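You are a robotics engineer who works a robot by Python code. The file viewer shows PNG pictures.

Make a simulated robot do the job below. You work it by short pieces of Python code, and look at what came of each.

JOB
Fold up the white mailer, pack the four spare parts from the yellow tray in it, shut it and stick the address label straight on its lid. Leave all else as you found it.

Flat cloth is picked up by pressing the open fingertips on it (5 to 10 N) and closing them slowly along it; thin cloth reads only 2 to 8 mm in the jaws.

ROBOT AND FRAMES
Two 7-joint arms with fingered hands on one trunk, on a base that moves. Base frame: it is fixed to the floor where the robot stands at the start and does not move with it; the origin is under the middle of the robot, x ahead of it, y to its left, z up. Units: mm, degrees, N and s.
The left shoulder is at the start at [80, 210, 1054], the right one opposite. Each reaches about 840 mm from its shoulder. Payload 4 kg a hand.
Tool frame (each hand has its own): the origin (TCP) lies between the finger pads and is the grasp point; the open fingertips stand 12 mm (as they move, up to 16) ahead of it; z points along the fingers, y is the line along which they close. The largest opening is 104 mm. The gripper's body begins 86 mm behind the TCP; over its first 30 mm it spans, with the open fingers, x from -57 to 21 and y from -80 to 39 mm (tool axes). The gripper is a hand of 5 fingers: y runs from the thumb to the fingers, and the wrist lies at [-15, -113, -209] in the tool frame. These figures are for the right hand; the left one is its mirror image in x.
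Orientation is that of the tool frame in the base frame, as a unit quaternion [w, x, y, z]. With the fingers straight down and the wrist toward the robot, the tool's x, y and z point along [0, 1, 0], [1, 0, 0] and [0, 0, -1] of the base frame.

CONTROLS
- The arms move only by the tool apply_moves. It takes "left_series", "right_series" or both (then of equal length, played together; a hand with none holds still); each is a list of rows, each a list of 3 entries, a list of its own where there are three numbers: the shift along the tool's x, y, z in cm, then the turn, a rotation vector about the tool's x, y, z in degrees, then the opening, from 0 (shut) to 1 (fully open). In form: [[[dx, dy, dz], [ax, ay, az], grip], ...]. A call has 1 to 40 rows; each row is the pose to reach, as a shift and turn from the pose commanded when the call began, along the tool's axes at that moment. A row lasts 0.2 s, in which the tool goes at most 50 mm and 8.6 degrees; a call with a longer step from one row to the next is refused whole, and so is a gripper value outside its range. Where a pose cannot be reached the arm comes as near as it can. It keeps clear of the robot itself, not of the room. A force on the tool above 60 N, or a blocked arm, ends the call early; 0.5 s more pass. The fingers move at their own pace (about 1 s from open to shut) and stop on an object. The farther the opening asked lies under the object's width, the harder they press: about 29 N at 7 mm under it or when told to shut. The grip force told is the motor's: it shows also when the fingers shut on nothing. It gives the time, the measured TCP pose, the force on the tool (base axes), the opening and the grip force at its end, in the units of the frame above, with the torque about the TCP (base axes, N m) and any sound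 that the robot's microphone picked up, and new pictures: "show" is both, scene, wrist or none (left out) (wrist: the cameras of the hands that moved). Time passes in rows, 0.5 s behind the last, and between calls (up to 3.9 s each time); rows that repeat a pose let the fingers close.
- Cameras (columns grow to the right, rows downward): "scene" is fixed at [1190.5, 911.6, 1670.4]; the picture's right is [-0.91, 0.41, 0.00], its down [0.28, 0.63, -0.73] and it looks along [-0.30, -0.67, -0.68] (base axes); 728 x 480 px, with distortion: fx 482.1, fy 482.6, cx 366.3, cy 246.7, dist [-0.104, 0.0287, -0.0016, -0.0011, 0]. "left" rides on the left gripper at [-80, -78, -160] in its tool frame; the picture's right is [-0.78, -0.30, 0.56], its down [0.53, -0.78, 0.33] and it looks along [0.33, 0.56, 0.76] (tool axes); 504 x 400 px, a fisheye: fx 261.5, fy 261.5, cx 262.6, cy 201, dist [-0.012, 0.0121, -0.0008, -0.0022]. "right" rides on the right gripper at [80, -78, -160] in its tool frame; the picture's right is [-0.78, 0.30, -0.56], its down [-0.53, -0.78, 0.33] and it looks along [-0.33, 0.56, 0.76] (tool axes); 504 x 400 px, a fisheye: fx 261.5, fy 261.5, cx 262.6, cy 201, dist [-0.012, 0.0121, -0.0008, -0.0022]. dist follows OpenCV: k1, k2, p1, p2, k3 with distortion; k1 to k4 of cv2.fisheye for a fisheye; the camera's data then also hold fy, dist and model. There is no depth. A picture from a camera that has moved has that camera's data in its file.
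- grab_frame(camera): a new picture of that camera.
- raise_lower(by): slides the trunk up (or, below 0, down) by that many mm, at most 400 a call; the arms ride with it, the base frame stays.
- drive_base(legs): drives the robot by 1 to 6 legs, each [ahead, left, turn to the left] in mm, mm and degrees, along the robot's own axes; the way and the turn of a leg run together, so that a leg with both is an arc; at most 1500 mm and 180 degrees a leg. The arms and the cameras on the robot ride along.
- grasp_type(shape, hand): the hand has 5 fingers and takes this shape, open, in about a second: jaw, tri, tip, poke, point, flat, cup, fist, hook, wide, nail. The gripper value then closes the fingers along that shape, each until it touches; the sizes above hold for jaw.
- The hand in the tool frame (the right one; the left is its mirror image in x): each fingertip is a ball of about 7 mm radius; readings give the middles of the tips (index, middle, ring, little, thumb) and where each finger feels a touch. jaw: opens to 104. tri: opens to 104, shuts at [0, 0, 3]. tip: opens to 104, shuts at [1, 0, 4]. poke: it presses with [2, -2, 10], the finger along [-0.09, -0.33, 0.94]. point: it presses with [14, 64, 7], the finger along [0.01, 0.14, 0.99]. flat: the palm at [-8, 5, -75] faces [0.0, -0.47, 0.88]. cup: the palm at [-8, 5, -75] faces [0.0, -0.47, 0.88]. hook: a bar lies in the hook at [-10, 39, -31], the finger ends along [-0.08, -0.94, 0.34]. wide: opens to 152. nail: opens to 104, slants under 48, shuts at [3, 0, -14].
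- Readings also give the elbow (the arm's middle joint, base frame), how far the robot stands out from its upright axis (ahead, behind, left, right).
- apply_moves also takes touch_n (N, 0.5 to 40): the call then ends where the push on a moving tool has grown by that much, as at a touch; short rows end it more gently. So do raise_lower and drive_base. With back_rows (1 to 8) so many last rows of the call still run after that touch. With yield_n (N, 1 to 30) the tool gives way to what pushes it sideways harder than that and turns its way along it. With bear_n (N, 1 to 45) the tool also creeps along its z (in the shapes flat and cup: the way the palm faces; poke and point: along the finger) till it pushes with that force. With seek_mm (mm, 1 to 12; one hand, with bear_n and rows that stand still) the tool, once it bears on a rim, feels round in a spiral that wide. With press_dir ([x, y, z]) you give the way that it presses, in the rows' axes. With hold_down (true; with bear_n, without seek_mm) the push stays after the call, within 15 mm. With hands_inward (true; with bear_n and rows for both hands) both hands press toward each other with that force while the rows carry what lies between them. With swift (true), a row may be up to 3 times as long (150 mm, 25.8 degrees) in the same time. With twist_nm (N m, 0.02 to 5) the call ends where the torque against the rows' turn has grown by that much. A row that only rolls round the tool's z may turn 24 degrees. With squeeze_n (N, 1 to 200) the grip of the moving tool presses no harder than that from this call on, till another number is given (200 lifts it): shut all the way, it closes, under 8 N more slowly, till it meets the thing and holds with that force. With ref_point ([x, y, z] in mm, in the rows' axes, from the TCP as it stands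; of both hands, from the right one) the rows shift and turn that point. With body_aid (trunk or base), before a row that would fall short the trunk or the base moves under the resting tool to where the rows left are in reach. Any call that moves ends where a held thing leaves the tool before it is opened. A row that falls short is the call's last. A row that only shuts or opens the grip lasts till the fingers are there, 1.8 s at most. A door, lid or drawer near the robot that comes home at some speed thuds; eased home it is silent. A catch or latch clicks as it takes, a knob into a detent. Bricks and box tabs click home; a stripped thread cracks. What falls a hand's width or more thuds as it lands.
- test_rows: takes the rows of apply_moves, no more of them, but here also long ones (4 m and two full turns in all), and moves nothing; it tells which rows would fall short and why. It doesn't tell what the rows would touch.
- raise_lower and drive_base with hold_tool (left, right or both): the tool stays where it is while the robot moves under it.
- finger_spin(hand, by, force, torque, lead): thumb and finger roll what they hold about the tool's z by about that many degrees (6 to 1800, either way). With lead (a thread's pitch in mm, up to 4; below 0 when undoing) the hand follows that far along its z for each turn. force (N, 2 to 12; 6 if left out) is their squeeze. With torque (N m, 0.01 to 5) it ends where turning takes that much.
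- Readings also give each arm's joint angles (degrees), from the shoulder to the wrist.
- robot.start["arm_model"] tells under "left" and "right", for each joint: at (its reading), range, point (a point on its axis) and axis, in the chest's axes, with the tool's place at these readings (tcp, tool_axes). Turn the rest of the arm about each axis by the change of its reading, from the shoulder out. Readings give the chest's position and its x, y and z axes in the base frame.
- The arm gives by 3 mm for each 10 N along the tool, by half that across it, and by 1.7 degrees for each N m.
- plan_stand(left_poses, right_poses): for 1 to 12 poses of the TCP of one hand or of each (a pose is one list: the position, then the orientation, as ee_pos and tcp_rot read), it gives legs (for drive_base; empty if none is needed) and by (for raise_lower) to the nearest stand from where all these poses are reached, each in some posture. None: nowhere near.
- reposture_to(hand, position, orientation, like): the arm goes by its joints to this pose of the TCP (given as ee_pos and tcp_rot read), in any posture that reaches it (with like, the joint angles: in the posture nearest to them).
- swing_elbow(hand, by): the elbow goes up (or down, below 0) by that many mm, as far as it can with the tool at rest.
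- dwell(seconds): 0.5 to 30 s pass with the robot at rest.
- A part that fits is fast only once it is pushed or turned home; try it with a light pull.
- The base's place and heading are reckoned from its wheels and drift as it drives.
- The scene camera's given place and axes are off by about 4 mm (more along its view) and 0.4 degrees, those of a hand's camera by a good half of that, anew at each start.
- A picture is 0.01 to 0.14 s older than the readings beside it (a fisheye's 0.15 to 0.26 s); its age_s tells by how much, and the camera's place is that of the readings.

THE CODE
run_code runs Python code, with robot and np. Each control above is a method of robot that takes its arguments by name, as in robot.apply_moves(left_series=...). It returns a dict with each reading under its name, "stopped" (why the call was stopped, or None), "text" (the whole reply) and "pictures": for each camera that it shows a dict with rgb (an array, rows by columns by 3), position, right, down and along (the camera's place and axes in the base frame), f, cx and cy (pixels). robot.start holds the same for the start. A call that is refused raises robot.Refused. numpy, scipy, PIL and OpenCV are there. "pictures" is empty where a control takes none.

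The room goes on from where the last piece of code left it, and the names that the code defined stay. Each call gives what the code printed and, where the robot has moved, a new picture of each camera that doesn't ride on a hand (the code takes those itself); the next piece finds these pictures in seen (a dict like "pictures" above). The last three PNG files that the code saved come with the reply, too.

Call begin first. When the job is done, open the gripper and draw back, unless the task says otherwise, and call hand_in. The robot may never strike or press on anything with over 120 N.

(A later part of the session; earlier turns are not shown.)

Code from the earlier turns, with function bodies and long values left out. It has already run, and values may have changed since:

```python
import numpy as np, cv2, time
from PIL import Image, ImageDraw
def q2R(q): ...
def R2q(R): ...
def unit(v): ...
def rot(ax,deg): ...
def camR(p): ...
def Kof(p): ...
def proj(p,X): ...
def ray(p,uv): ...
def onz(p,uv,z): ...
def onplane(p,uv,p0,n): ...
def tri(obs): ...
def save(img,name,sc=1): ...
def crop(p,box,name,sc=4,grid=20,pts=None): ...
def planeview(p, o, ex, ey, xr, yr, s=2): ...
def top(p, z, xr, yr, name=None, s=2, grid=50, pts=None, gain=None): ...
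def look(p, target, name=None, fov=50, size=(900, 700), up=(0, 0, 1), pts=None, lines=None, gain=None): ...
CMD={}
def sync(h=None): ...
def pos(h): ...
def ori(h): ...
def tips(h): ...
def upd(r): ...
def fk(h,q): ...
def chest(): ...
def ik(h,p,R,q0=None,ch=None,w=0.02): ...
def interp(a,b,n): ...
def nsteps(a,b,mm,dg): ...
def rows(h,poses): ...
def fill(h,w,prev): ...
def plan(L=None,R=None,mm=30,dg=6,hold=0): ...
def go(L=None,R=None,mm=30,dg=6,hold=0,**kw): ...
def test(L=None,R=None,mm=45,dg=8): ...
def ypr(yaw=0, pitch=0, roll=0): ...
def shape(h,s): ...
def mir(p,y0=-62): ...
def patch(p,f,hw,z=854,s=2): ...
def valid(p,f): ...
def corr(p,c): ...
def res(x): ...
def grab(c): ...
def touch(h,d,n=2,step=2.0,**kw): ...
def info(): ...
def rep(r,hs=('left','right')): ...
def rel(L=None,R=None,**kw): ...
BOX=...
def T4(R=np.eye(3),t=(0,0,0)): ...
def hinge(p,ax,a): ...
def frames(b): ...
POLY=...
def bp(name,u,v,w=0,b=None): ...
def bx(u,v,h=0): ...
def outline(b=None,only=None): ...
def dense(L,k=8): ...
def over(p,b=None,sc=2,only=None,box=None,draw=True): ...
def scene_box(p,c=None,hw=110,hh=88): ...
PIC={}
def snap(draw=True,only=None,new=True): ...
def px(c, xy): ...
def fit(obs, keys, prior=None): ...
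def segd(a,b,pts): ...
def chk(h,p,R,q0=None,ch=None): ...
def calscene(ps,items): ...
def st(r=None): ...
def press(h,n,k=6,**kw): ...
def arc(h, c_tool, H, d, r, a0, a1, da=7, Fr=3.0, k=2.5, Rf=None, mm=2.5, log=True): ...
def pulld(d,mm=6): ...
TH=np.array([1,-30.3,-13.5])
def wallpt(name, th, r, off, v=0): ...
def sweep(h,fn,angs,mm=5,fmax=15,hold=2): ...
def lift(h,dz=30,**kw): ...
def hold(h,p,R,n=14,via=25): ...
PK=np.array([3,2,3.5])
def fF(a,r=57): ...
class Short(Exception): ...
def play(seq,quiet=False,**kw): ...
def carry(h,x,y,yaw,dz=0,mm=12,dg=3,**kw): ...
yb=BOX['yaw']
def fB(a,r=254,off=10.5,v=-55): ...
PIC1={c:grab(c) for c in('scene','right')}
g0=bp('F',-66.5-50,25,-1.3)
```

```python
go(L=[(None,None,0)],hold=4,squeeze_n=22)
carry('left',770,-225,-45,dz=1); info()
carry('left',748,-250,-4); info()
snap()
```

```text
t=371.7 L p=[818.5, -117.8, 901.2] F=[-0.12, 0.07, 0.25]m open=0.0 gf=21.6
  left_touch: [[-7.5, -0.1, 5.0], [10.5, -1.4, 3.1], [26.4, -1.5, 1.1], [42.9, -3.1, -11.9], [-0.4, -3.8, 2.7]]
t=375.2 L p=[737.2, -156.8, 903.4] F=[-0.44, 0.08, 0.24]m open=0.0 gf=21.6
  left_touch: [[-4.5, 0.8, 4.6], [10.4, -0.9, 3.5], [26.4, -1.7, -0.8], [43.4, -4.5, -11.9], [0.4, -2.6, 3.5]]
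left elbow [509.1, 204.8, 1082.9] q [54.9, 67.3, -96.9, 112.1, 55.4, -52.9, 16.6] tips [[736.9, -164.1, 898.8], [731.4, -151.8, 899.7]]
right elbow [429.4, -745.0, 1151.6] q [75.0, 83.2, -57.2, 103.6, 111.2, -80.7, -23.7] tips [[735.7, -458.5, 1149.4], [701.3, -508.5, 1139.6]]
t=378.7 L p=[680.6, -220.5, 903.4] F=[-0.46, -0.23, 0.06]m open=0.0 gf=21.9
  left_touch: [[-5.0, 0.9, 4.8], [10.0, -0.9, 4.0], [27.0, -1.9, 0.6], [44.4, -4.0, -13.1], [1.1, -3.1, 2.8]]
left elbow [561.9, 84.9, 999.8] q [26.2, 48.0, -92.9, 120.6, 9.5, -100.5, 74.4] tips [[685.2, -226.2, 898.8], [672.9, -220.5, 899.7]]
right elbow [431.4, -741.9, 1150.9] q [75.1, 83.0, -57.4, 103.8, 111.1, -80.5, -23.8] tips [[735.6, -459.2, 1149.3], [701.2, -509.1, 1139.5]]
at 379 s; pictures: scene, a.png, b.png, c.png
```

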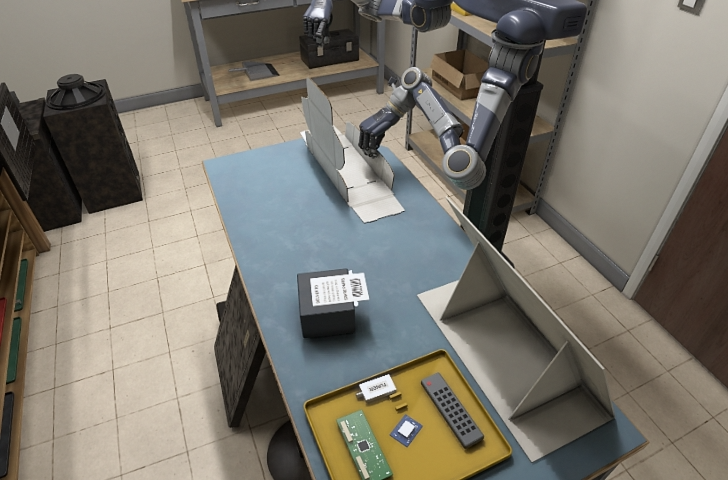

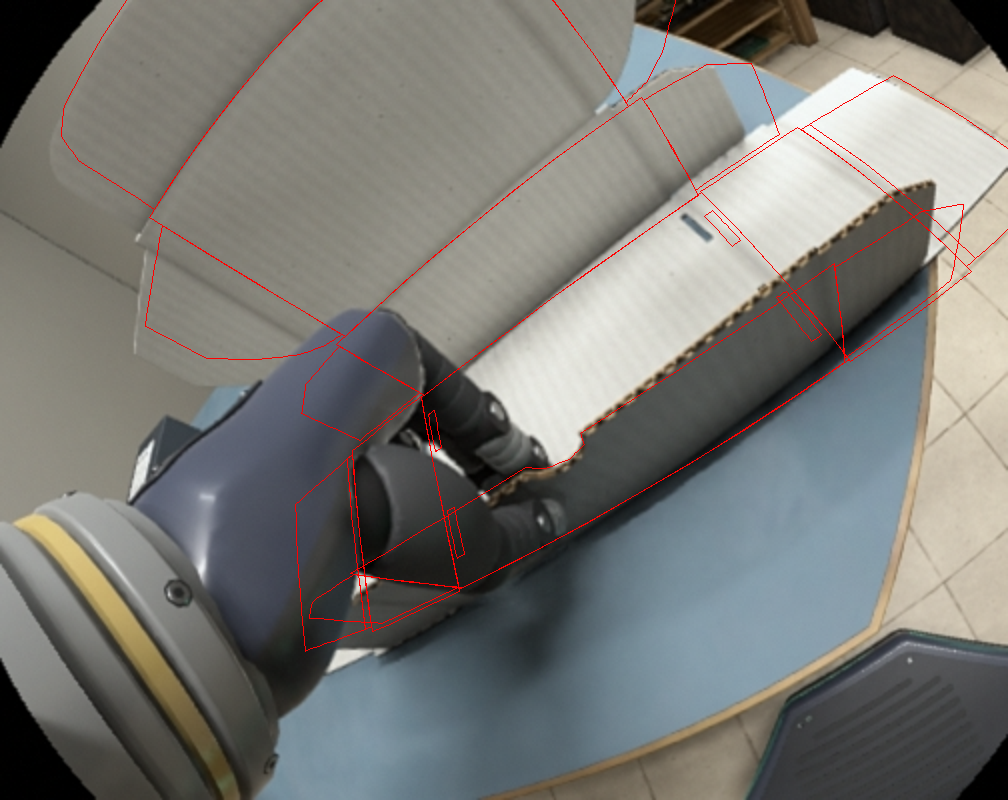

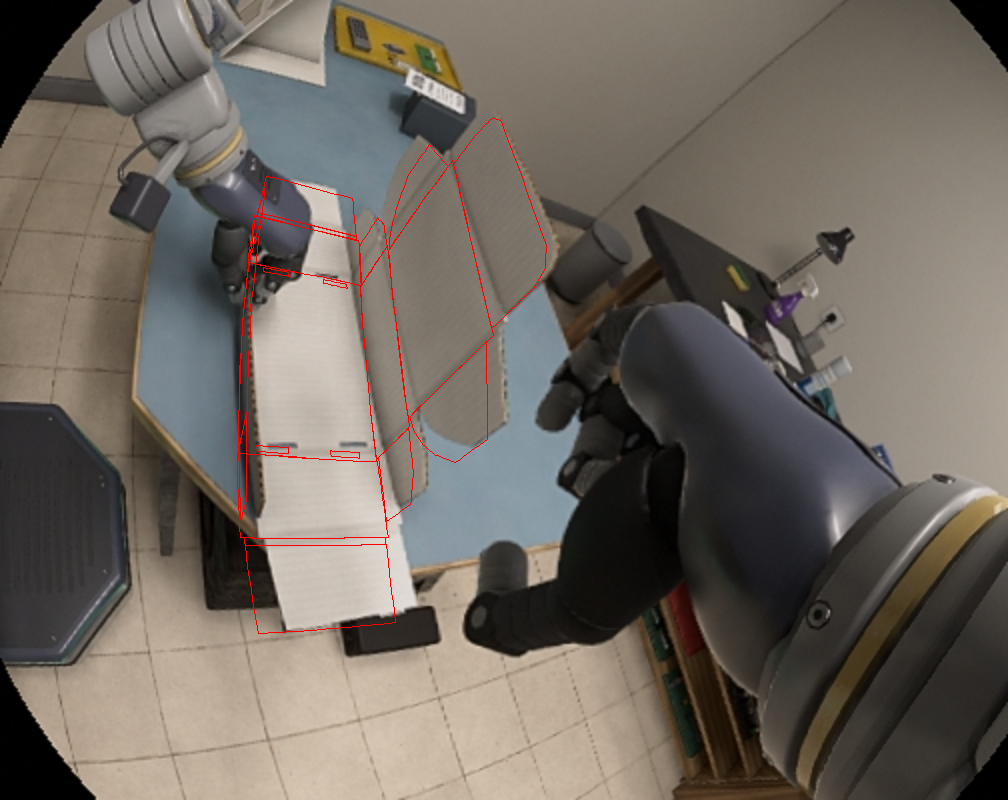

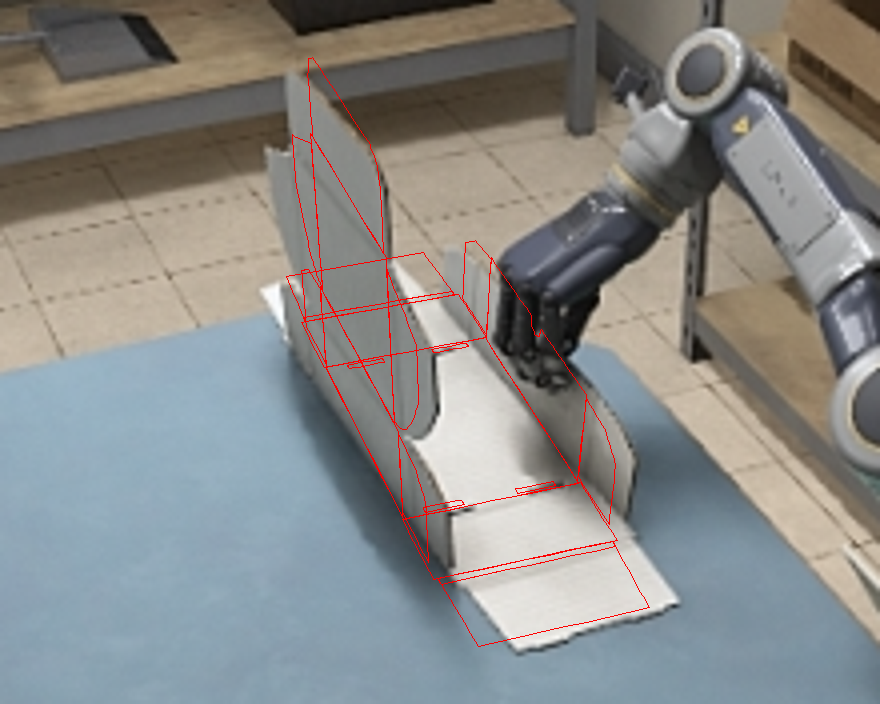

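```python
go(L=[(None,None,.4)],hold=4,quiet=True); lift('left',80)
go(L=[([690,-90,990],ypr(-60,10),1)],R=[([660,-480,1060],ypr(70,10),1)],hold=1,quiet=True)
shape('left','poke'); shape('right','poke')
go(L=[([690,-130,985],ypr(-75,15))],R=[([670,-340,1010],ypr(50,15))],hold=2)
lib4=r'''
MCP=[(5,28,-78),(-12,29,-79),(-29,27,-81),(-45,22,-86)]
def handcaps(h,shape_,g=1):
    C=[]
    def chain(n,pts,rs):
        for i in range(len(pts)-1): C.append((n+str(i),np.array(pts[i],float),np.array(pts[i+1],float),rs[i]))
    for m in MCP: C.append(('palm',np.array(m,float),np.array([m[0]*.5-8,-25,-125.]),13))
    C.append(('wrist',np.array([-15,-45,-125.]),np.array([-15,-75,-162.]),33)); C.append(('wrist2',np.array([-15,-85,-175.]),np.array([-15,-113,-209.]),48))
    C.append(('cam',np.array([82,-82,-166.]),np.array([86,-88,-175.]),22)); C.append(('brk',np.array([80,-82,-170.]),np.array([10,-85,-170.]),8))
    curl=[[MCP[1],(-10,31,-31),(-9,4,-28),(-9,-4,-47)],[MCP[2],(-27,28,-37),(-26,2,-36),(-25,-7,-55)],[MCP[3],(-42,22,-48),(-39,2,-45),(-37,-8,-62)]]
    o=52*g+7
    if shape_=='jaw':
        for n,m,t in zip('imrl',MCP,[(6,o,3.5),(-11,o,4),(-28,o,0),(-43,o,-19+7*(1-g))]):
            t=np.array(t); m=np.array(m,float); mid=m+(t-m)*.55+[0,np.interp(g,[0,1],[12,16]),0]; chain(n,[m,mid,t+(mid-t)*.42+[0,2,0],t],[9,8,7.5])
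        chain('t',[(3,-25,-105),(4,np.interp(g,[0,1],[-38,-50]),-60),(1,np.interp(g,[0,1],[-16,-58]),-20),(0,-o,2.5)],[18,10.5,8])
    else:
        for n,c in zip('mrl',curl): chain(n,c,[9,8,7.5])
        if shape_=='poke':
            chain('i',[MCP[0],(4,20,-35),(3,8,-13),(3,1,3.5)],[9,8,7.5]); chain('t',[(3,-25,-105),(10,-40,-62),(8,-24,-28),(6,-3,-40)],[18,10.5,8])
        if shape_=='nail':
            chain('i',[MCP[0],(3,62,-42),(2,47,-19),(1,30,-13.5)],[9,8,7.5]); chain('t',[(3,-25,-105),(4,-52,-58),(1,-52,-17),(1,-30,-13.5)],[18,10,8])
        if shape_=='tip':
            m=np.array(MCP[0],float); t=np.array([0,o,3.5]); mid=m+(t-m)*.55+[0,np.interp(g,[0,1],[12,16]),0]; chain('i',[m,mid,t+(mid-t)*.42+[0,2,0],t],[9,8,7.5])
            chain('t',[(3,-25,-105),(4,np.interp(g,[0,1],[-38,-50]),-60),(1,np.interp(g,[0,1],[-16,-58]),-20),(0,-o,2.5)],[18,10.5,8])
    if h=='left': C=[(n,a*[-1,1,1],b*[-1,1,1],r) for n,a,b,r in C]
    return C
def handballs(h,shape_,p,R,g=1):
    out=[]
    for n,a,b,r in handcaps(h,shape_,g):
        for t in np.linspace(0,1,max(2,int(np.linalg.norm(b-a)/7)+1)): out.append((n,np.array(p)+R@(a+(b-a)*t),r))
    return out
def clear(h,shape_,p,R,g=1,b=None,lim=6,table=True):
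    b=b or BOX; M=frames(b); B=handballs(h,shape_,p,R,g); X=np.array([q[1] for q in B]); rr=np.array([q[2] for q in B]); res={}
    for n,pl_ in POLY.items():
        Lc=(X-M[n][:3,3])@M[n][:3,:3]; cnt=np.array(pl_,np.float32)
        d2=np.array([max(0,-cv2.pointPolygonTest(cnt,(float(a),float(c)),True)) for a,c in Lc[:,:2]])
        d=np.hypot(d2,np.maximum(np.abs(Lc[:,2]+1)-1.3,0))-rr
        for q,x in zip(B,d):
            if x<lim: k=q[0]+'-'+n; res[k]=min(res.get(k,99),x)
    if table:
        for q in B:
            x=q[1][2]-q[2]-851
            if x<lim and q[1][0]>582-q[2] and q[1][1]>-461-q[2] and (q[1][0]-584)*.738+(q[1][1]+296)*.675>-q[2]: res[q[0]+'-table']=min(res.get(q[0]+'-table',99),x)
    return ' '.join('%s:%.0f'%kv for kv in sorted(res.items(),key=lambda kv:kv[1]))
def drawhand(im,p,h,shape_,g=1,sc=2):
    d=ImageDraw.Draw(im)
    for n,a,b,r in handcaps(h,shape_,g):
        A=pos(h)+ori(h)@a; B=pos(h)+ori(h)@b; uv=(proj(p,[A,B])+.5)*sc; d.line([tuple(uv[0]),tuple(uv[1])],fill=(0,255,0))
        rp=r/np.linalg.norm(B-p['position'])*p['f']*sc; d.ellipse([uv[1][0]-rp,uv[1][1]-rp,uv[1][0]+rp,uv[1][1]+rp],outline=(0,255,0))
    return im
'''
open('lib4.py','w').write(lib4); exec(lib4)
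BOX.update(yaw=1.5,x=750,y=-244)
snap()
drawhand(over(PIC['left']),PIC['left'],'right','poke').save('a.png'); drawhand(over(PIC['right']),PIC['right'],'left','poke').save('b.png')
```

```text
t=391.7 L p=[688.3, -129.4, 985.3] F=[-0.05, 0.02, 0.1]m open=0.3 gf=0.0
R p=[668.2, -339.8, 1009.7] F=[0.38, 0.62, -0.3]m open=0.1 gf=0.1
at 392 s; pictures: scene, c.png, a.png, b.png
```

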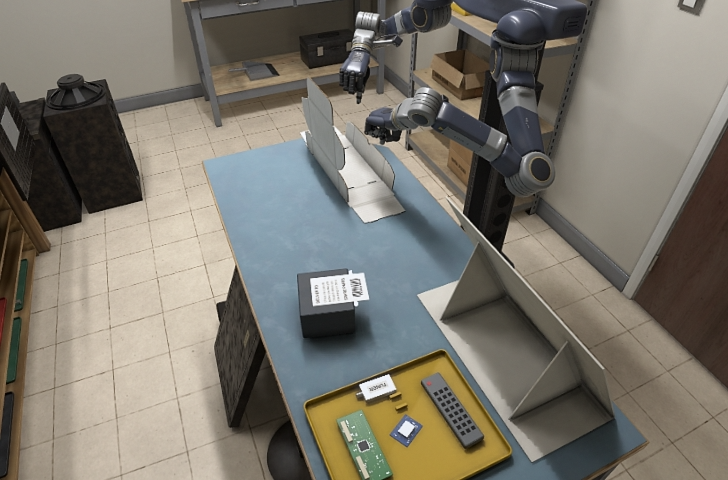

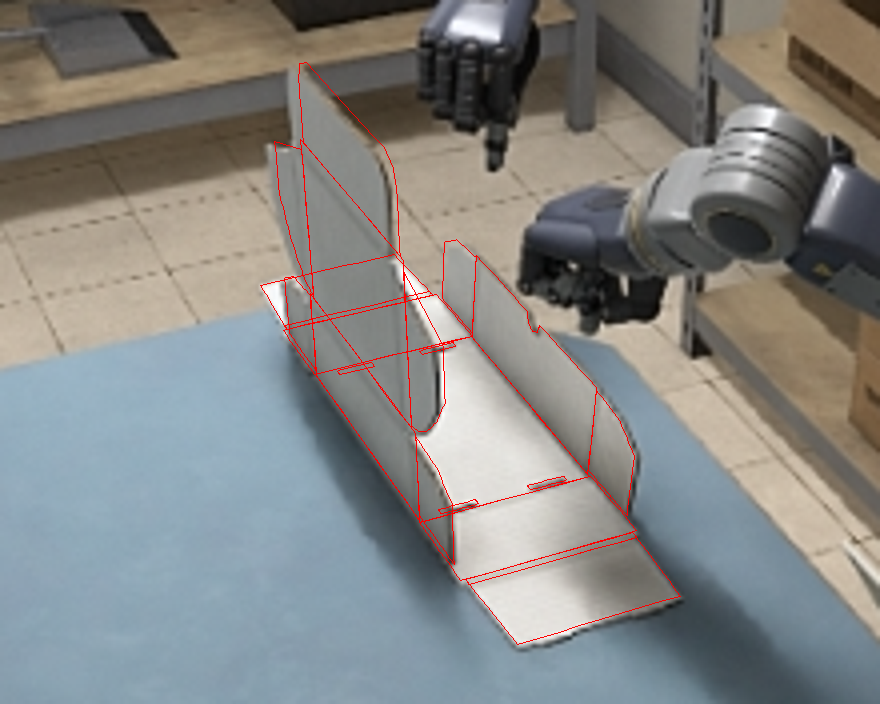

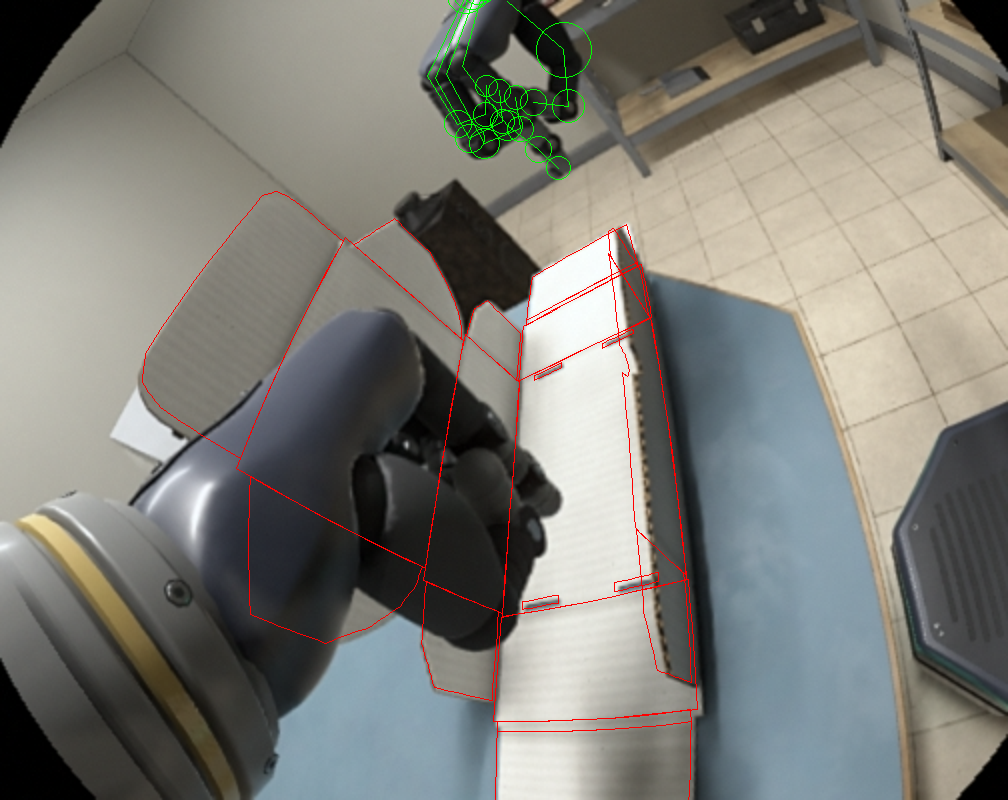

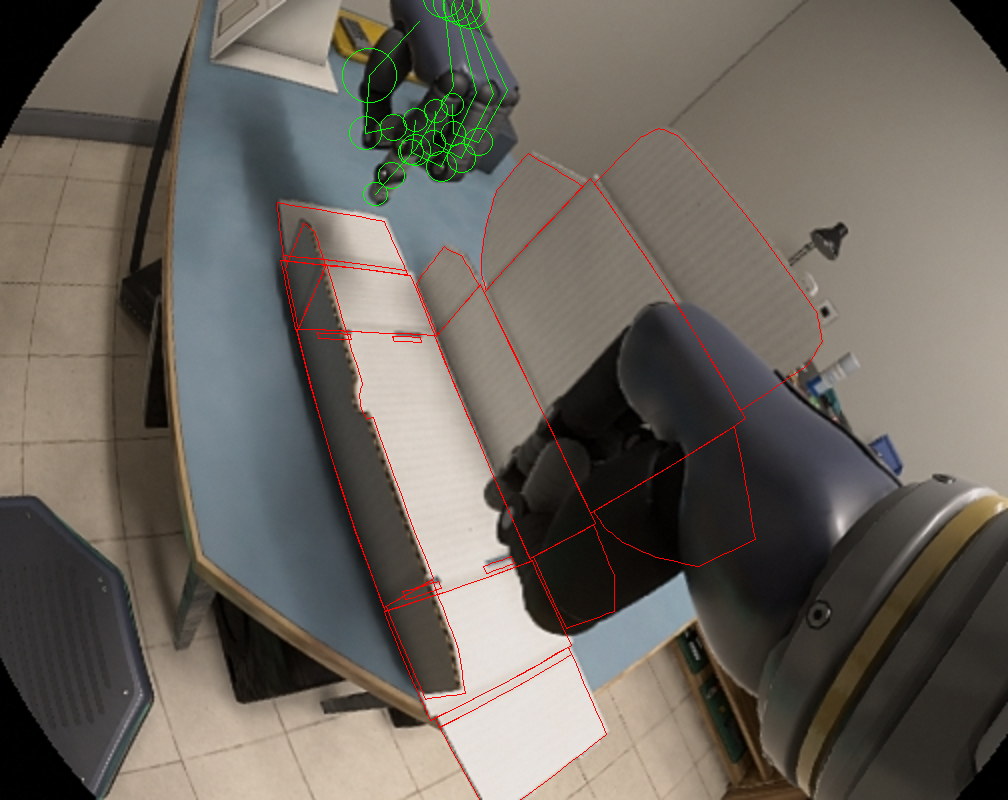

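```python
fit([('base',35,101.7,px('left',(541,605))),('base',35,-101.7,px('left',(549,371))),('base',35,101.7,px('right',(407,334))),('base',35,-101.7,px('right',(498,562))),('IL',-60.5,258.5,px('right',(277,200))),
 ('F',-139.5,11,px('left',(636,374))),('F',-139.5,-11,px('right',(372,415))),('WL',239,160.5,px('right',(529,154))),('LID',268,-97,px('left',(345,238)))],['x','y','yaw','F','B'])
yb=BOX['yaw']
def fF(a,r=57,v=65):
    R=ypr(yb+10,np.interp(a,[60,100,135],[35,22,12])); return (wallpt('F',a,r,9.5,v)-R@PK,R)
Rh=ypr(yb-85,18); hp=bx(0,215,9.5)
print('hold',clear('left','poke',hp,Rh,b=dict(BOX,F=128)))
chk('left',hp,Rh)
for a in(72,100,134): print(a,clear('right','poke',*fF(a),b=dict(BOX,F=max(83,a-8)))); chk('right',*fF(a))
test(L=[(hp+[0,0,60],Rh),(hp,)],R=[(fF(72)[0]+[0,0,50],fF(72)[1]),fF(72),fF(100),fF(134)])
```

```text
{'x': 749.2, 'y': -242.2, 'yaw': 1.3, 'F': 83.3, 'B': 89.6} res [0.4 0.9 1.9 0.6 0.8 3.2 3.1 0.8 0.6]
hold i2-IL:-1 i2-table:1
left q [ 65.  48. -72.  76.  99. -85. -82.] err 0.0 0.0 elbow [443. 173. 994.] wrist [ 740.  146. 1026.] board gap 97
72 
right q [  23.   25. -109.  115.  -43.  -89.   73.] err 0.0 0.0 elbow [ 484. -521.  930.] wrist [ 453. -238. 1026.] board gap 526
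100 i2-F:-7 i1-F:-6
right q [  62.  -10. -115.  115.  -44.  -70.   35.] err 0.0 0.0 elbow [ 333. -423.  903.] wrist [ 502. -233. 1064.] board gap 513
134 i2-F:-8 i1-F:-0
right q [ 11.  47. -87. 108.   1. -92.  72.] err 0.0 0.0 elbow [ 583. -514.  996.] wrist [ 562. -227. 1084.] board gap 494
every row is in reach
left fingertips at the last pose, as now bent (base frame): [[742.0, -28.0, 859.0], [751.0, -9.0, 905.0], [766.0, -2.0, 912.0], [778.0, 3.0, 917.0], [737.0, -13.0, 900.0]]
right fingertips at the last pose, as now bent (base frame): [[712.0, -179.0, 900.0], [700.0, -193.0, 948.0], [697.0, -210.0, 956.0], [698.0, -223.0, 961.0], [699.0, -177.0, 943.0]]
at 392 s; pictures: scene
```

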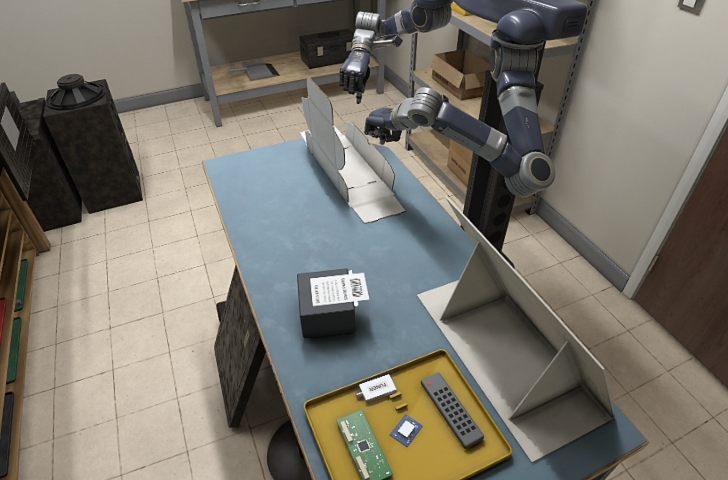

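```python
go(L=[(hp+[0,0,80],Rh)],R=[(fF(72)[0]+[0,0,70],fF(72)[1])],quiet=True)
hold('left',hp,Rh,18)
go(R=[fF(72)],mm=15,quiet=True)
sweep('right',fF,[88,102,114,124,130,134])
PIC1={c:grab(c) for c in('left','right')}
p,R=fF(80); go(R=[fF(120),fF(100),(p,R),(p+[-10,0,50],)],mm=8,hold=2); info()
BOX.update(F=90); snap(); over(PIC1['left'],dict(BOX,F=126)).save('c.png')
```

```text
t=397.7 L p=[745.1, -25.9, 860.6] F=[-1.3, 1.81, 15.67]m open=0.3 gf=0.1
  left_still pressing with: 18
  left_touch: [[-4.7, 3.4, 10.4], None, None, None, None]
a 88 F [-0.5  0.1  0. ] |F| 0.5 e [ 0.2 -0.   0.9] [] | o [-1.54, 3.69, 18.18] 
a 102 F [-1.4  0.3 -0.2] |F| 1.4 e [ 0.1 -1.6 -0.1] [(0, [1.6, 6.0, 4.4])] | o [-1.2, 2.95, 17.49] 
a 114 F [-1.4 -0.   0.3] |F| 1.5 e [ 0.5 -0.1  1.4] [(0, [4.2, 6.4, 4.0])] | o [-0.76, 3.15, 17.53] 
a 124 F [-2.4 -0.1  0. ] |F| 2.4 e [-1.2 -1.4  0.4] [(0, [3.9, -0.3, 2.2])] | o [-0.26, 1.82, 17.87] 
a 130 F [-2.  -0.2  1.4] |F| 2.5 e [-0.5 -0.1  0.1] [(0, [4.5, -0.4, 3.4])] | o [2.18, -2.43, 17.59] 
a 134 F [-2.6  0.3  0.8] |F| 2.8 e [-1.2 -0.6  0.5] [(0, [4.1, -0.5, 4.5])] | o [3.49, -4.94, 17.46] 
t=412.8 R p=[648.2, -182.5, 957.9] F=[0.06, 0.13, 0.2]m open=0.1 gf=0.0
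  left_still pressing with: 18
  left_touch: [[-5.5, -2.9, 8.6], None, None, None, None]
left elbow [441.4, 174.2, 988.8] q [65.3, 47.9, -72.9, 76.3, 100.3, -84.5, -82.1] tips [[739.5, -26.0, 860.0], [735.0, -15.2, 900.0]]
right elbow [493.6, -489.9, 927.7] q [7.1, 24.7, -87.7, 121.8, -36.8, -97.3, 60.7] tips [[646.7, -178.5, 955.1], [625.6, -180.0, 992.5]]
at 413 s; pictures: scene, a.png, b.png, c.png
```

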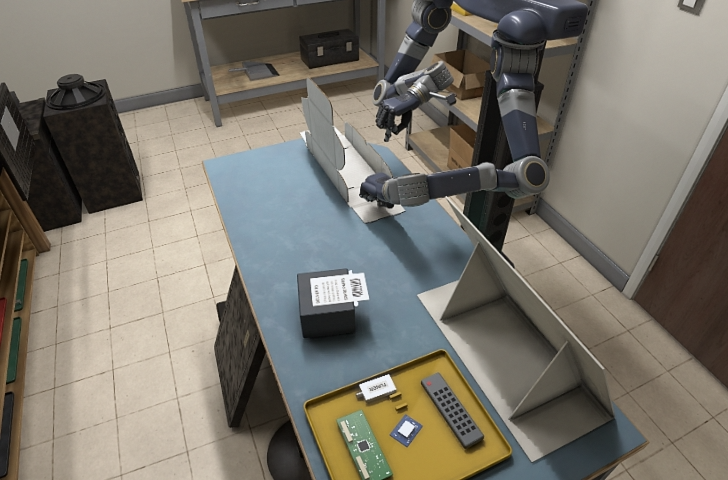

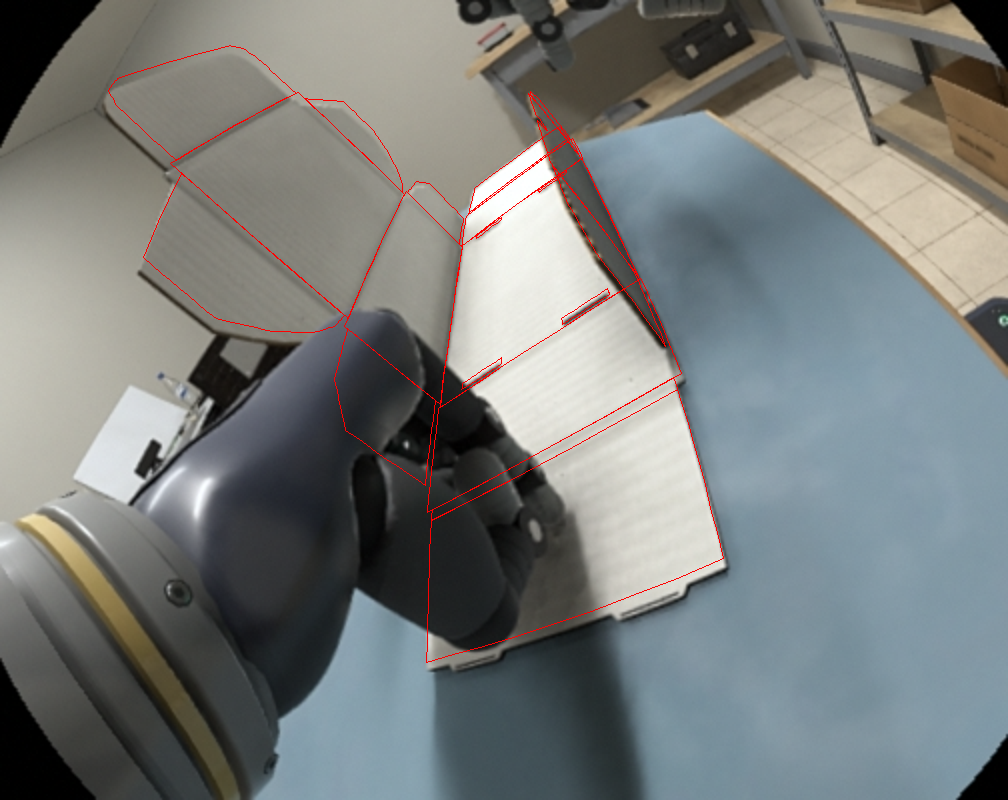

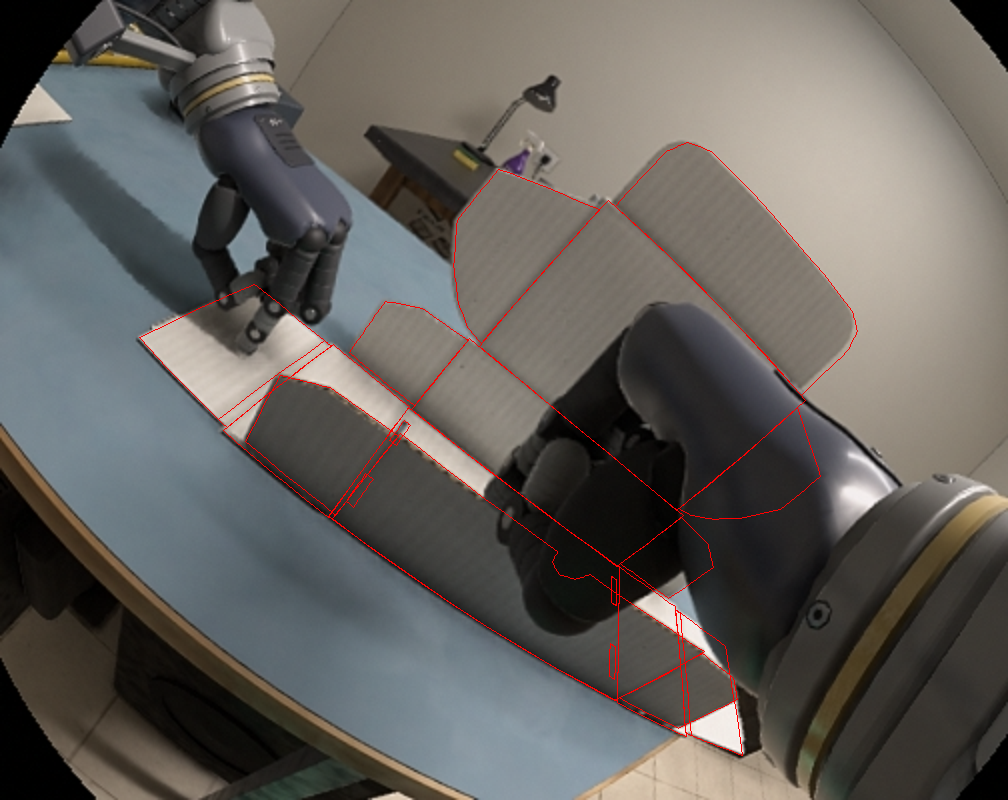

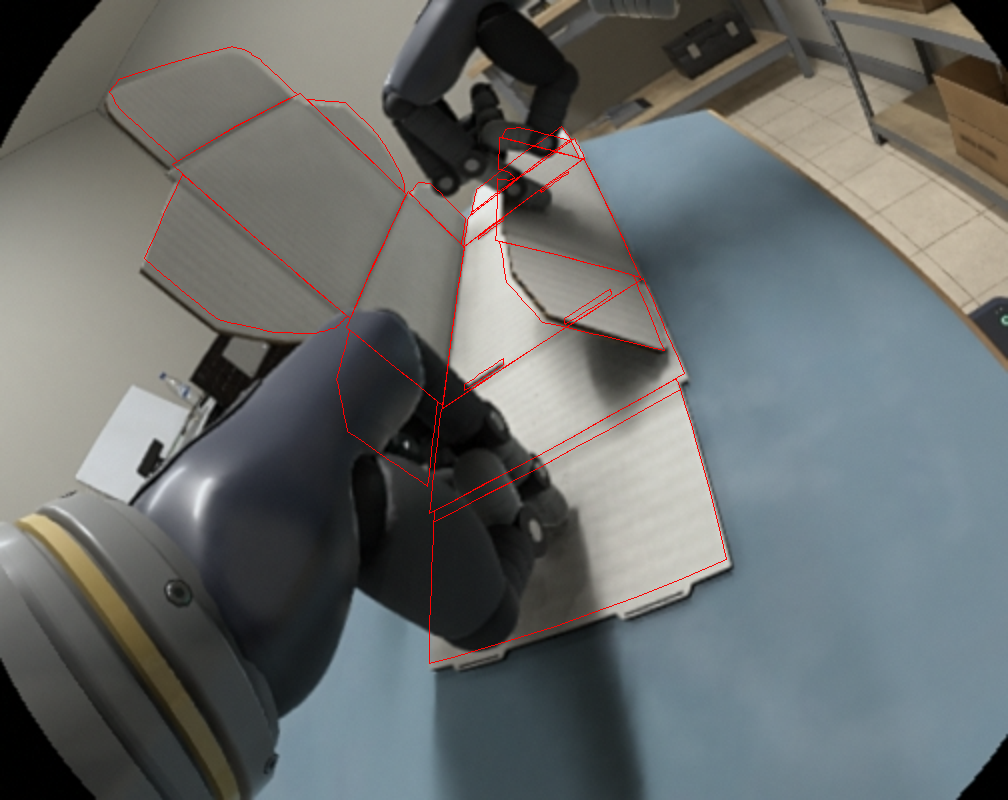

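```python
BOX.update(y=-241)
lift('left',60)
r=upd(robot.raise_lower(by=50)); sync()
for h in('left','right'): r=upd(robot.swing_elbow(hand=h,by=90))
info()
def PKh(h): return PK*([-1,1,1] if h=='left' else [1,1,1])
def fE(name,a,r=46,hh=46,off=10):
    su=-1 if name[0]=='F' else 1; sv=1 if name[1]=='L' else -1; h='left' if sv>0 else 'right'
    c,s_=np.cos(np.radians(a)),np.sin(np.radians(a))
    u=su*66.5+r*(-su*s_)+off*(su*c); v=sv*105+r*sv*c+off*sv*s_
    if su<0: yw=np.interp(a,[0,60,130],[55,75,85]); pt=np.interp(a,[0,90,130],[32,30,22])
    else: yw=np.interp(a,[-20,0,40,80,130],[95,90,65,45,40]); pt=np.interp(a,[0,60,130],[42,38,25])
    R=ypr(BOX['yaw']-sv*yw,pt); return (bx(u,v,hh)-R@PKh(h),R)
for nm in('FR','BR'):
    q=None
    for a in(-12,0,20,40,60,80,100,120,135):
        print(nm,a,clear('right','poke',*fE(nm,a),b=dict(BOX,**{nm:max(0,a)})))
    for a in(-12,60,135): q=chk('right',*fE(nm,a),q0=q)
Rh=ypr(BOX['yaw']-85,15); hp=bx(-12,25,9.5); print(clear('left','poke',hp,Rh))
```

```text
left elbow [454.9, 237.2, 1150.6] q [68.5, 70.3, -92.5, 82.0, 125.3, -70.1, -82.0] tips [[743.2, -29.4, 958.8], [737.3, -13.5, 999.7]]
right elbow [606.6, -486.2, 1064.2] q [3.9, 51.2, -100.5, 121.9, -16.3, -109.5, 85.2] tips [[649.6, -177.2, 1005.0], [628.5, -178.7, 1042.4]]
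FR -12 
FR 0 i2-FR:1 i1-FR:2
FR 20 i2-FR:1 i1-FR:2
FR 40 i2-FR:1 i1-FR:3
FR 60 i2-FR:1 i1-FR:3
FR 80 i2-FR:1 i1-FR:3
FR 100 i2-FR:1 i1-FR:2
FR 120 i1-FR:1 i2-FR:1
FR 135 i1-FR:0 i2-FR:1
right q [  90.   70. -132.  107.  -15.   22.   60.] err 0.0 0.0 elbow [ 356. -739. 1160.] wrist [ 565. -576. 1018.] board gap 798
right q [  66.   75. -123.   86.  -14.   43.   65.] err 0.0 0.0 elbow [ 475. -725. 1181.] wrist [ 689. -585. 1023.] board gap 798
right q [  49.   82. -123.   86.  -15.   38.   74.] err 0.0 0.0 elbow [ 554. -688. 1217.] wrist [ 730. -509. 1053.] board gap 756
BR -12 
BR 0 i1-BR:-0 i2-BR:-0
BR 20 i2-BR:0 i1-BR:0
BR 40 i2-BR:0 i1-BR:1
BR 60 i2-BR:0 i1-BR:2
BR 80 i2-BR:1 i1-BR:2
BR 100 i2-BR:1 i1-BR:2
BR 120 i2-BR:1 i1-BR:2
BR 135 i2-BR:1 i1-BR:2 l0-WR:5 l1-WR:6
right q [ 25.  64. -99.  12. -14.  98.  60.] err 0.1 0.0 elbow [ 609. -582. 1119.] wrist [ 873. -613.  980.] board gap 797
right q [  71.   62. -117.   85.  -13.   29.   64.] err 0.0 0.0 elbow [ 440. -713. 1117.] wrist [ 676. -572.  995.] board gap 798
right q [  60.   68. -120.  103.   -2.  -14.   68.] err 0.0 0.0 elbow [ 498. -704. 1145.] wrist [ 644. -462. 1043.] board gap 711
i2-base:-1 i2-table:1
at 418 s; pictures: scene
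```

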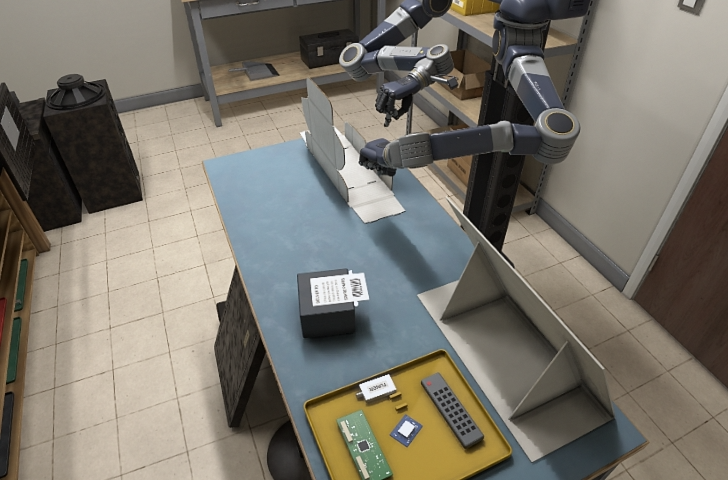

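```python
r=upd(robot.raise_lower(by=-50)); sync()
p,R=fE('FR',-15)
go(L=[(CMD['left'][0]+[0,0,50],),(hp+[0,0,100],Rh)],R=[([640,-300,990],ypr(35,25)),(p+[0,0,50],R)],quiet=True)
hold('left',hp,Rh,14)
go(R=[(p,R)],mm=15,quiet=True)
sweep('right',lambda a:fE('FR',a),[5,25,45,65,85,105,120,133])
BOX.update(FR=125); snap()
```

```text
!! short left [  8.5 187.1   1.3] [-3.  -0.3  0.1]
!! short right [-25.9 111.6  34.4] [  6.2 -12.1  21.9]
t=421.4 L p=[745.1, -29.2, 963.5] F=[-0.8, -0.1, -0.1] open=0.3 gf=0.0
R p=[639.1, -282.8, 985.0] F=[-1.1, -0.1, 0.8] open=0.1 gf=0.0
  right hand out of reach, approached as far as the arm can: row 5 (row 5: the arm would meet the robot's body; short by 18.0 mm and 4.0 degrees)
left elbow [454.8, 245.8, 1123.4] q [68.5, 75.2, -88.7, 84.9, 128.1, -71.9, -76.8] tips [[743.3, -30.5, 960.5], [737.4, -14.7, 1001.5]]
right elbow [536.1, -691.6, 1129.6] q [52.2, 74.0, -118.5, 144.8, -3.7, -67.9, 80.6] tips [[636.2, -279.6, 982.3], [618.4, -287.3, 1020.5]]
Traceback (most recent call last):
  File "code56", line 4, in <module>
    go(L=[(CMD['left'][0]+[0,0,50],),(hp+[0,0,100],Rh)],R=[([640,-300,990],ypr(35,25)),(p+[0,0,50],R)],quiet=True)
    ~~^^^^^^^^^^^^^^^^^^^^^^^^^^^^^^^^^^^^^^^^^^^^^^^^^^^^^^^^^^^^^^^^^^^^^^^^^^^^^^^^^^^^^^^^^^^^^^^^^^^^^^^^^^^^
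  File "code39", line 23, in play
    rep(r); info(); raise Short(str(r.get('stopped')))
                    ^^^^^^^^^^^^^^^^^^^^^^^^^^^^^^^^^^
Short: None
at 421 s; pictures: scene
```

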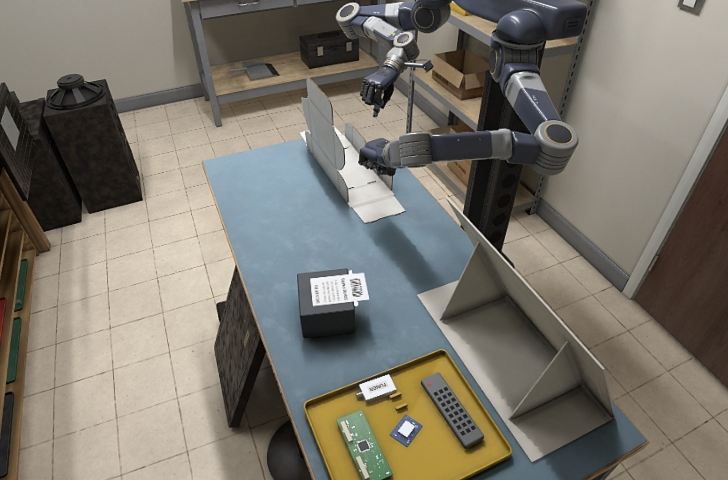

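```python
go(L=[([740,-100,970],),(hp+[0,0,100],Rh)],R=[([690,-350,990],ypr(55,25)),(p+[0,0,50],R)],quiet=True)
hold('left',hp,Rh,14)
go(R=[(p,R)],mm=15,quiet=True)
sweep('right',lambda a:fE('FR',a),[5,25,45,65,85,105,120,133])
BOX.update(FR=125); snap()
```

```text
t=427.8 L p=[737.2, -216.2, 861.9] F=[-0.63, 1.05, 12.42]m open=0.3 gf=0.2
  left_still pressing with: 14
  left_touch: [[-5.3, 2.9, 9.6], None, None, None, None]
a 5 F [-0.1 -0.2 -0.3] |F| 0.4 e [ 0.7 -0.5  1.3] [] | o [-1.68, 4.16, 15.05] 
a 25 F [-1.1 -0.8 -0.3] |F| 1.4 e [-0.9 -1.5  0.1] [(0, [-3.4, 3.4, 10.0])] | o [-2.14, 4.23, 14.85] 
a 45 F [-1.5 -0.6 -0.1] |F| 1.6 e [ 0.2 -1.2  0. ] [(0, [-2.9, 5.5, 3.7])] | o [0.57, -1.46, 14.2] 
a 65 F [-0.6 -0.9 -0.1] |F| 1.1 e [-0.6 -0.4  0.2] [(0, [-2.1, 5.7, 9.1])] | o [-0.58, -3.45, 13.28] 
a 85 F [-0.5 -1.  -0. ] |F| 1.1 e [-0.1 -0.6 -0.2] [(0, [4.8, 10.4, 4.5])] | o [-3.42, 1.71, 13.57] 
a 105 F [-0.1 -0.9  0. ] |F| 0.9 e [-0.2 -0.4  0.2] [(0, [5.3, 12.2, -12.4])] | o [-3.75, 4.87, 14.63] 
a 120 F [ 0.1 -1.3 -0. ] |F| 1.3 e [ 0.8  0.3 -1.3] [(0, [7.0, 10.9, -14.3])] | o [-1.5, 4.17, 13.35] 
a 133 F [ 0.3 -1.1  0.5] |F| 1.2 e [ 1.7 -1.3 -0.6] [(0, [7.7, 11.2, -15.9])] | o [-0.34, 0.84, 13.73]
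at 445 s; pictures: scene, a.png, b.png, c.png
```

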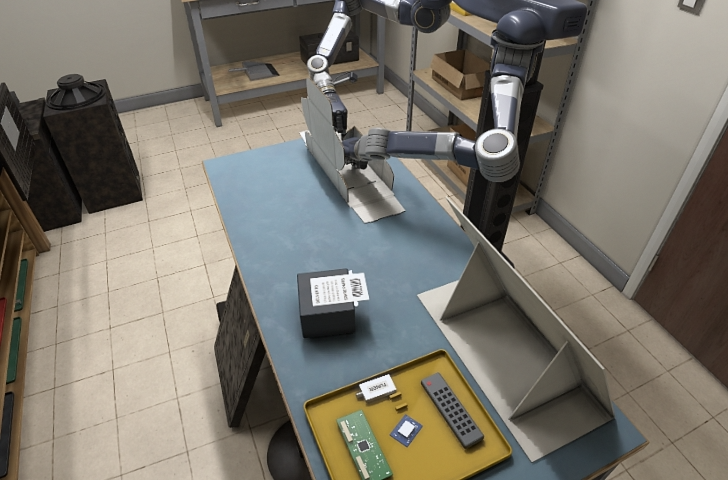

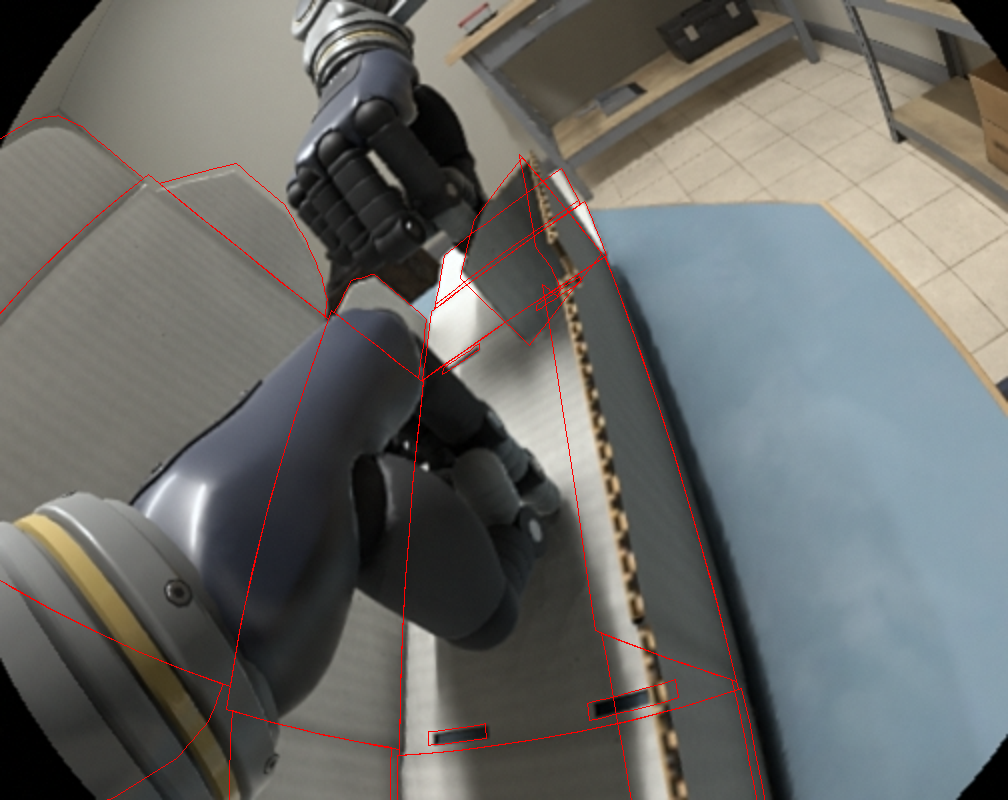

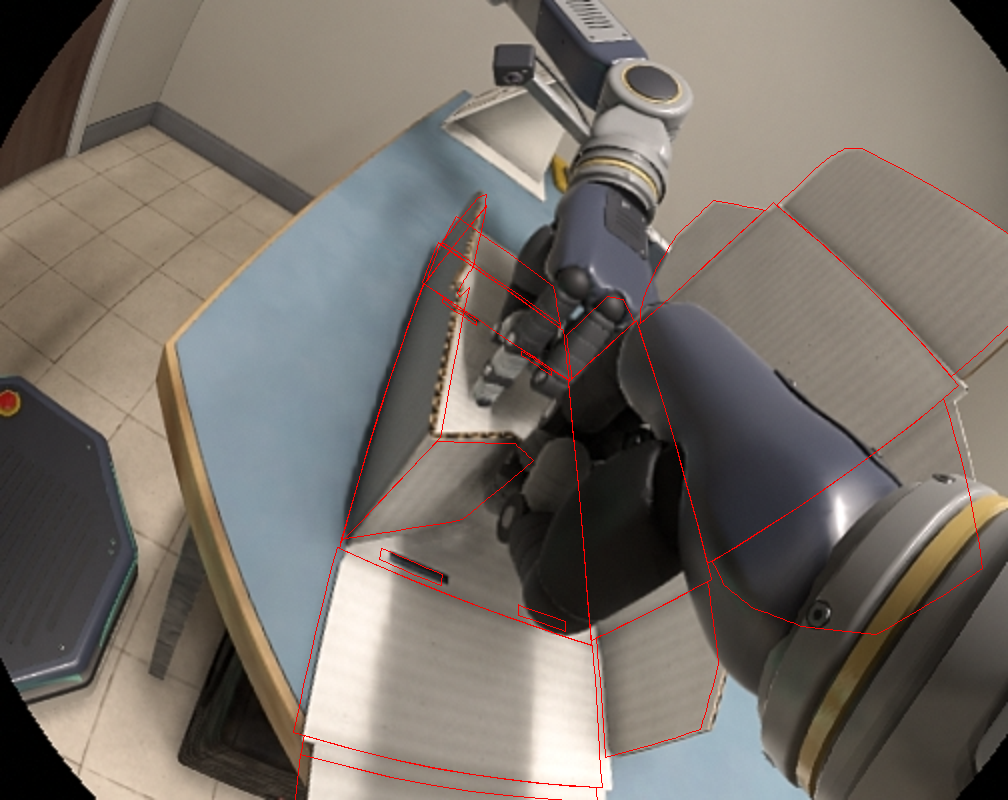

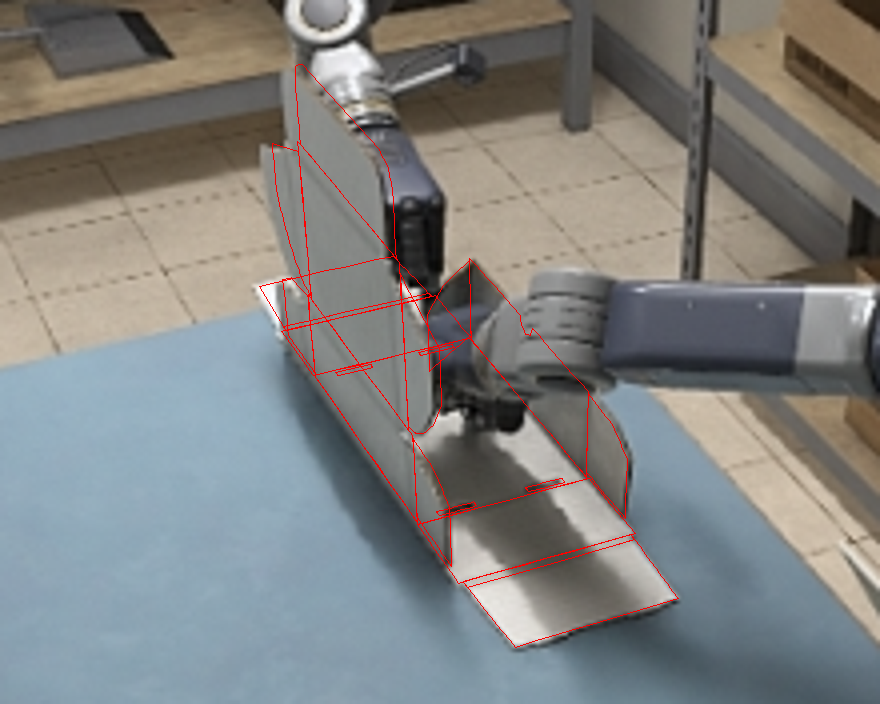

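```python
def fE(name,a,r=46,hh=46,off=10):
    su=-1 if name[0]=='F' else 1; sv=1 if name[1]=='L' else -1; h='left' if sv>0 else 'right'
    c,s_=np.cos(np.radians(a)),np.sin(np.radians(a))
    u=su*68+r*(-su*s_)+off*(su*c); v=sv*105+r*sv*c+off*sv*s_
    if su<0: yw=np.interp(a,[0,60,130],[55,75,85]); pt=np.interp(a,[0,90,130],[32,30,22])
    else: yw=np.interp(a,[-20,0,40,80,130],[85,82,62,45,40]); pt=np.interp(a,[0,60,130],[40,38,25])
    R=ypr(BOX['yaw']-sv*yw,pt); return (bx(u,v,hh)-R@PKh(h),R)
go(R=[fE('FR',110),fE('FR',90),fE('FR',70)],mm=10,quiet=True)
p,R=fE('BR',-14); out=bx(0,-45,0)-bx(0,0,0)
print(clear('right','poke',p,R),'|',clear('right','poke',p+out,R),'|',clear('right','poke',p+out+[-25,0,0],R)); chk('right',p+out,R)
test(R=[(bx(-20,-200,50),R),(p+out,R),(p,R),fE('BR',20)])
BOX.update(FR=90); snap()
```

```text
|  | 
right q [  42.   73. -111.   37.   -5.   83.   65.] err 0.0 0.0 elbow [ 572. -660. 1120.] wrist [ 842. -657.  987.] board gap 789
every row is in reach
right fingertips at the last pose, as now bent (base frame): [[815.0, -394.0, 898.0], [816.0, -431.0, 934.0], [829.0, -444.0, 939.0], [840.0, -451.0, 942.0], [802.0, -422.0, 930.0]]
at 447 s; pictures: scene, a.png, b.png, c.png
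```

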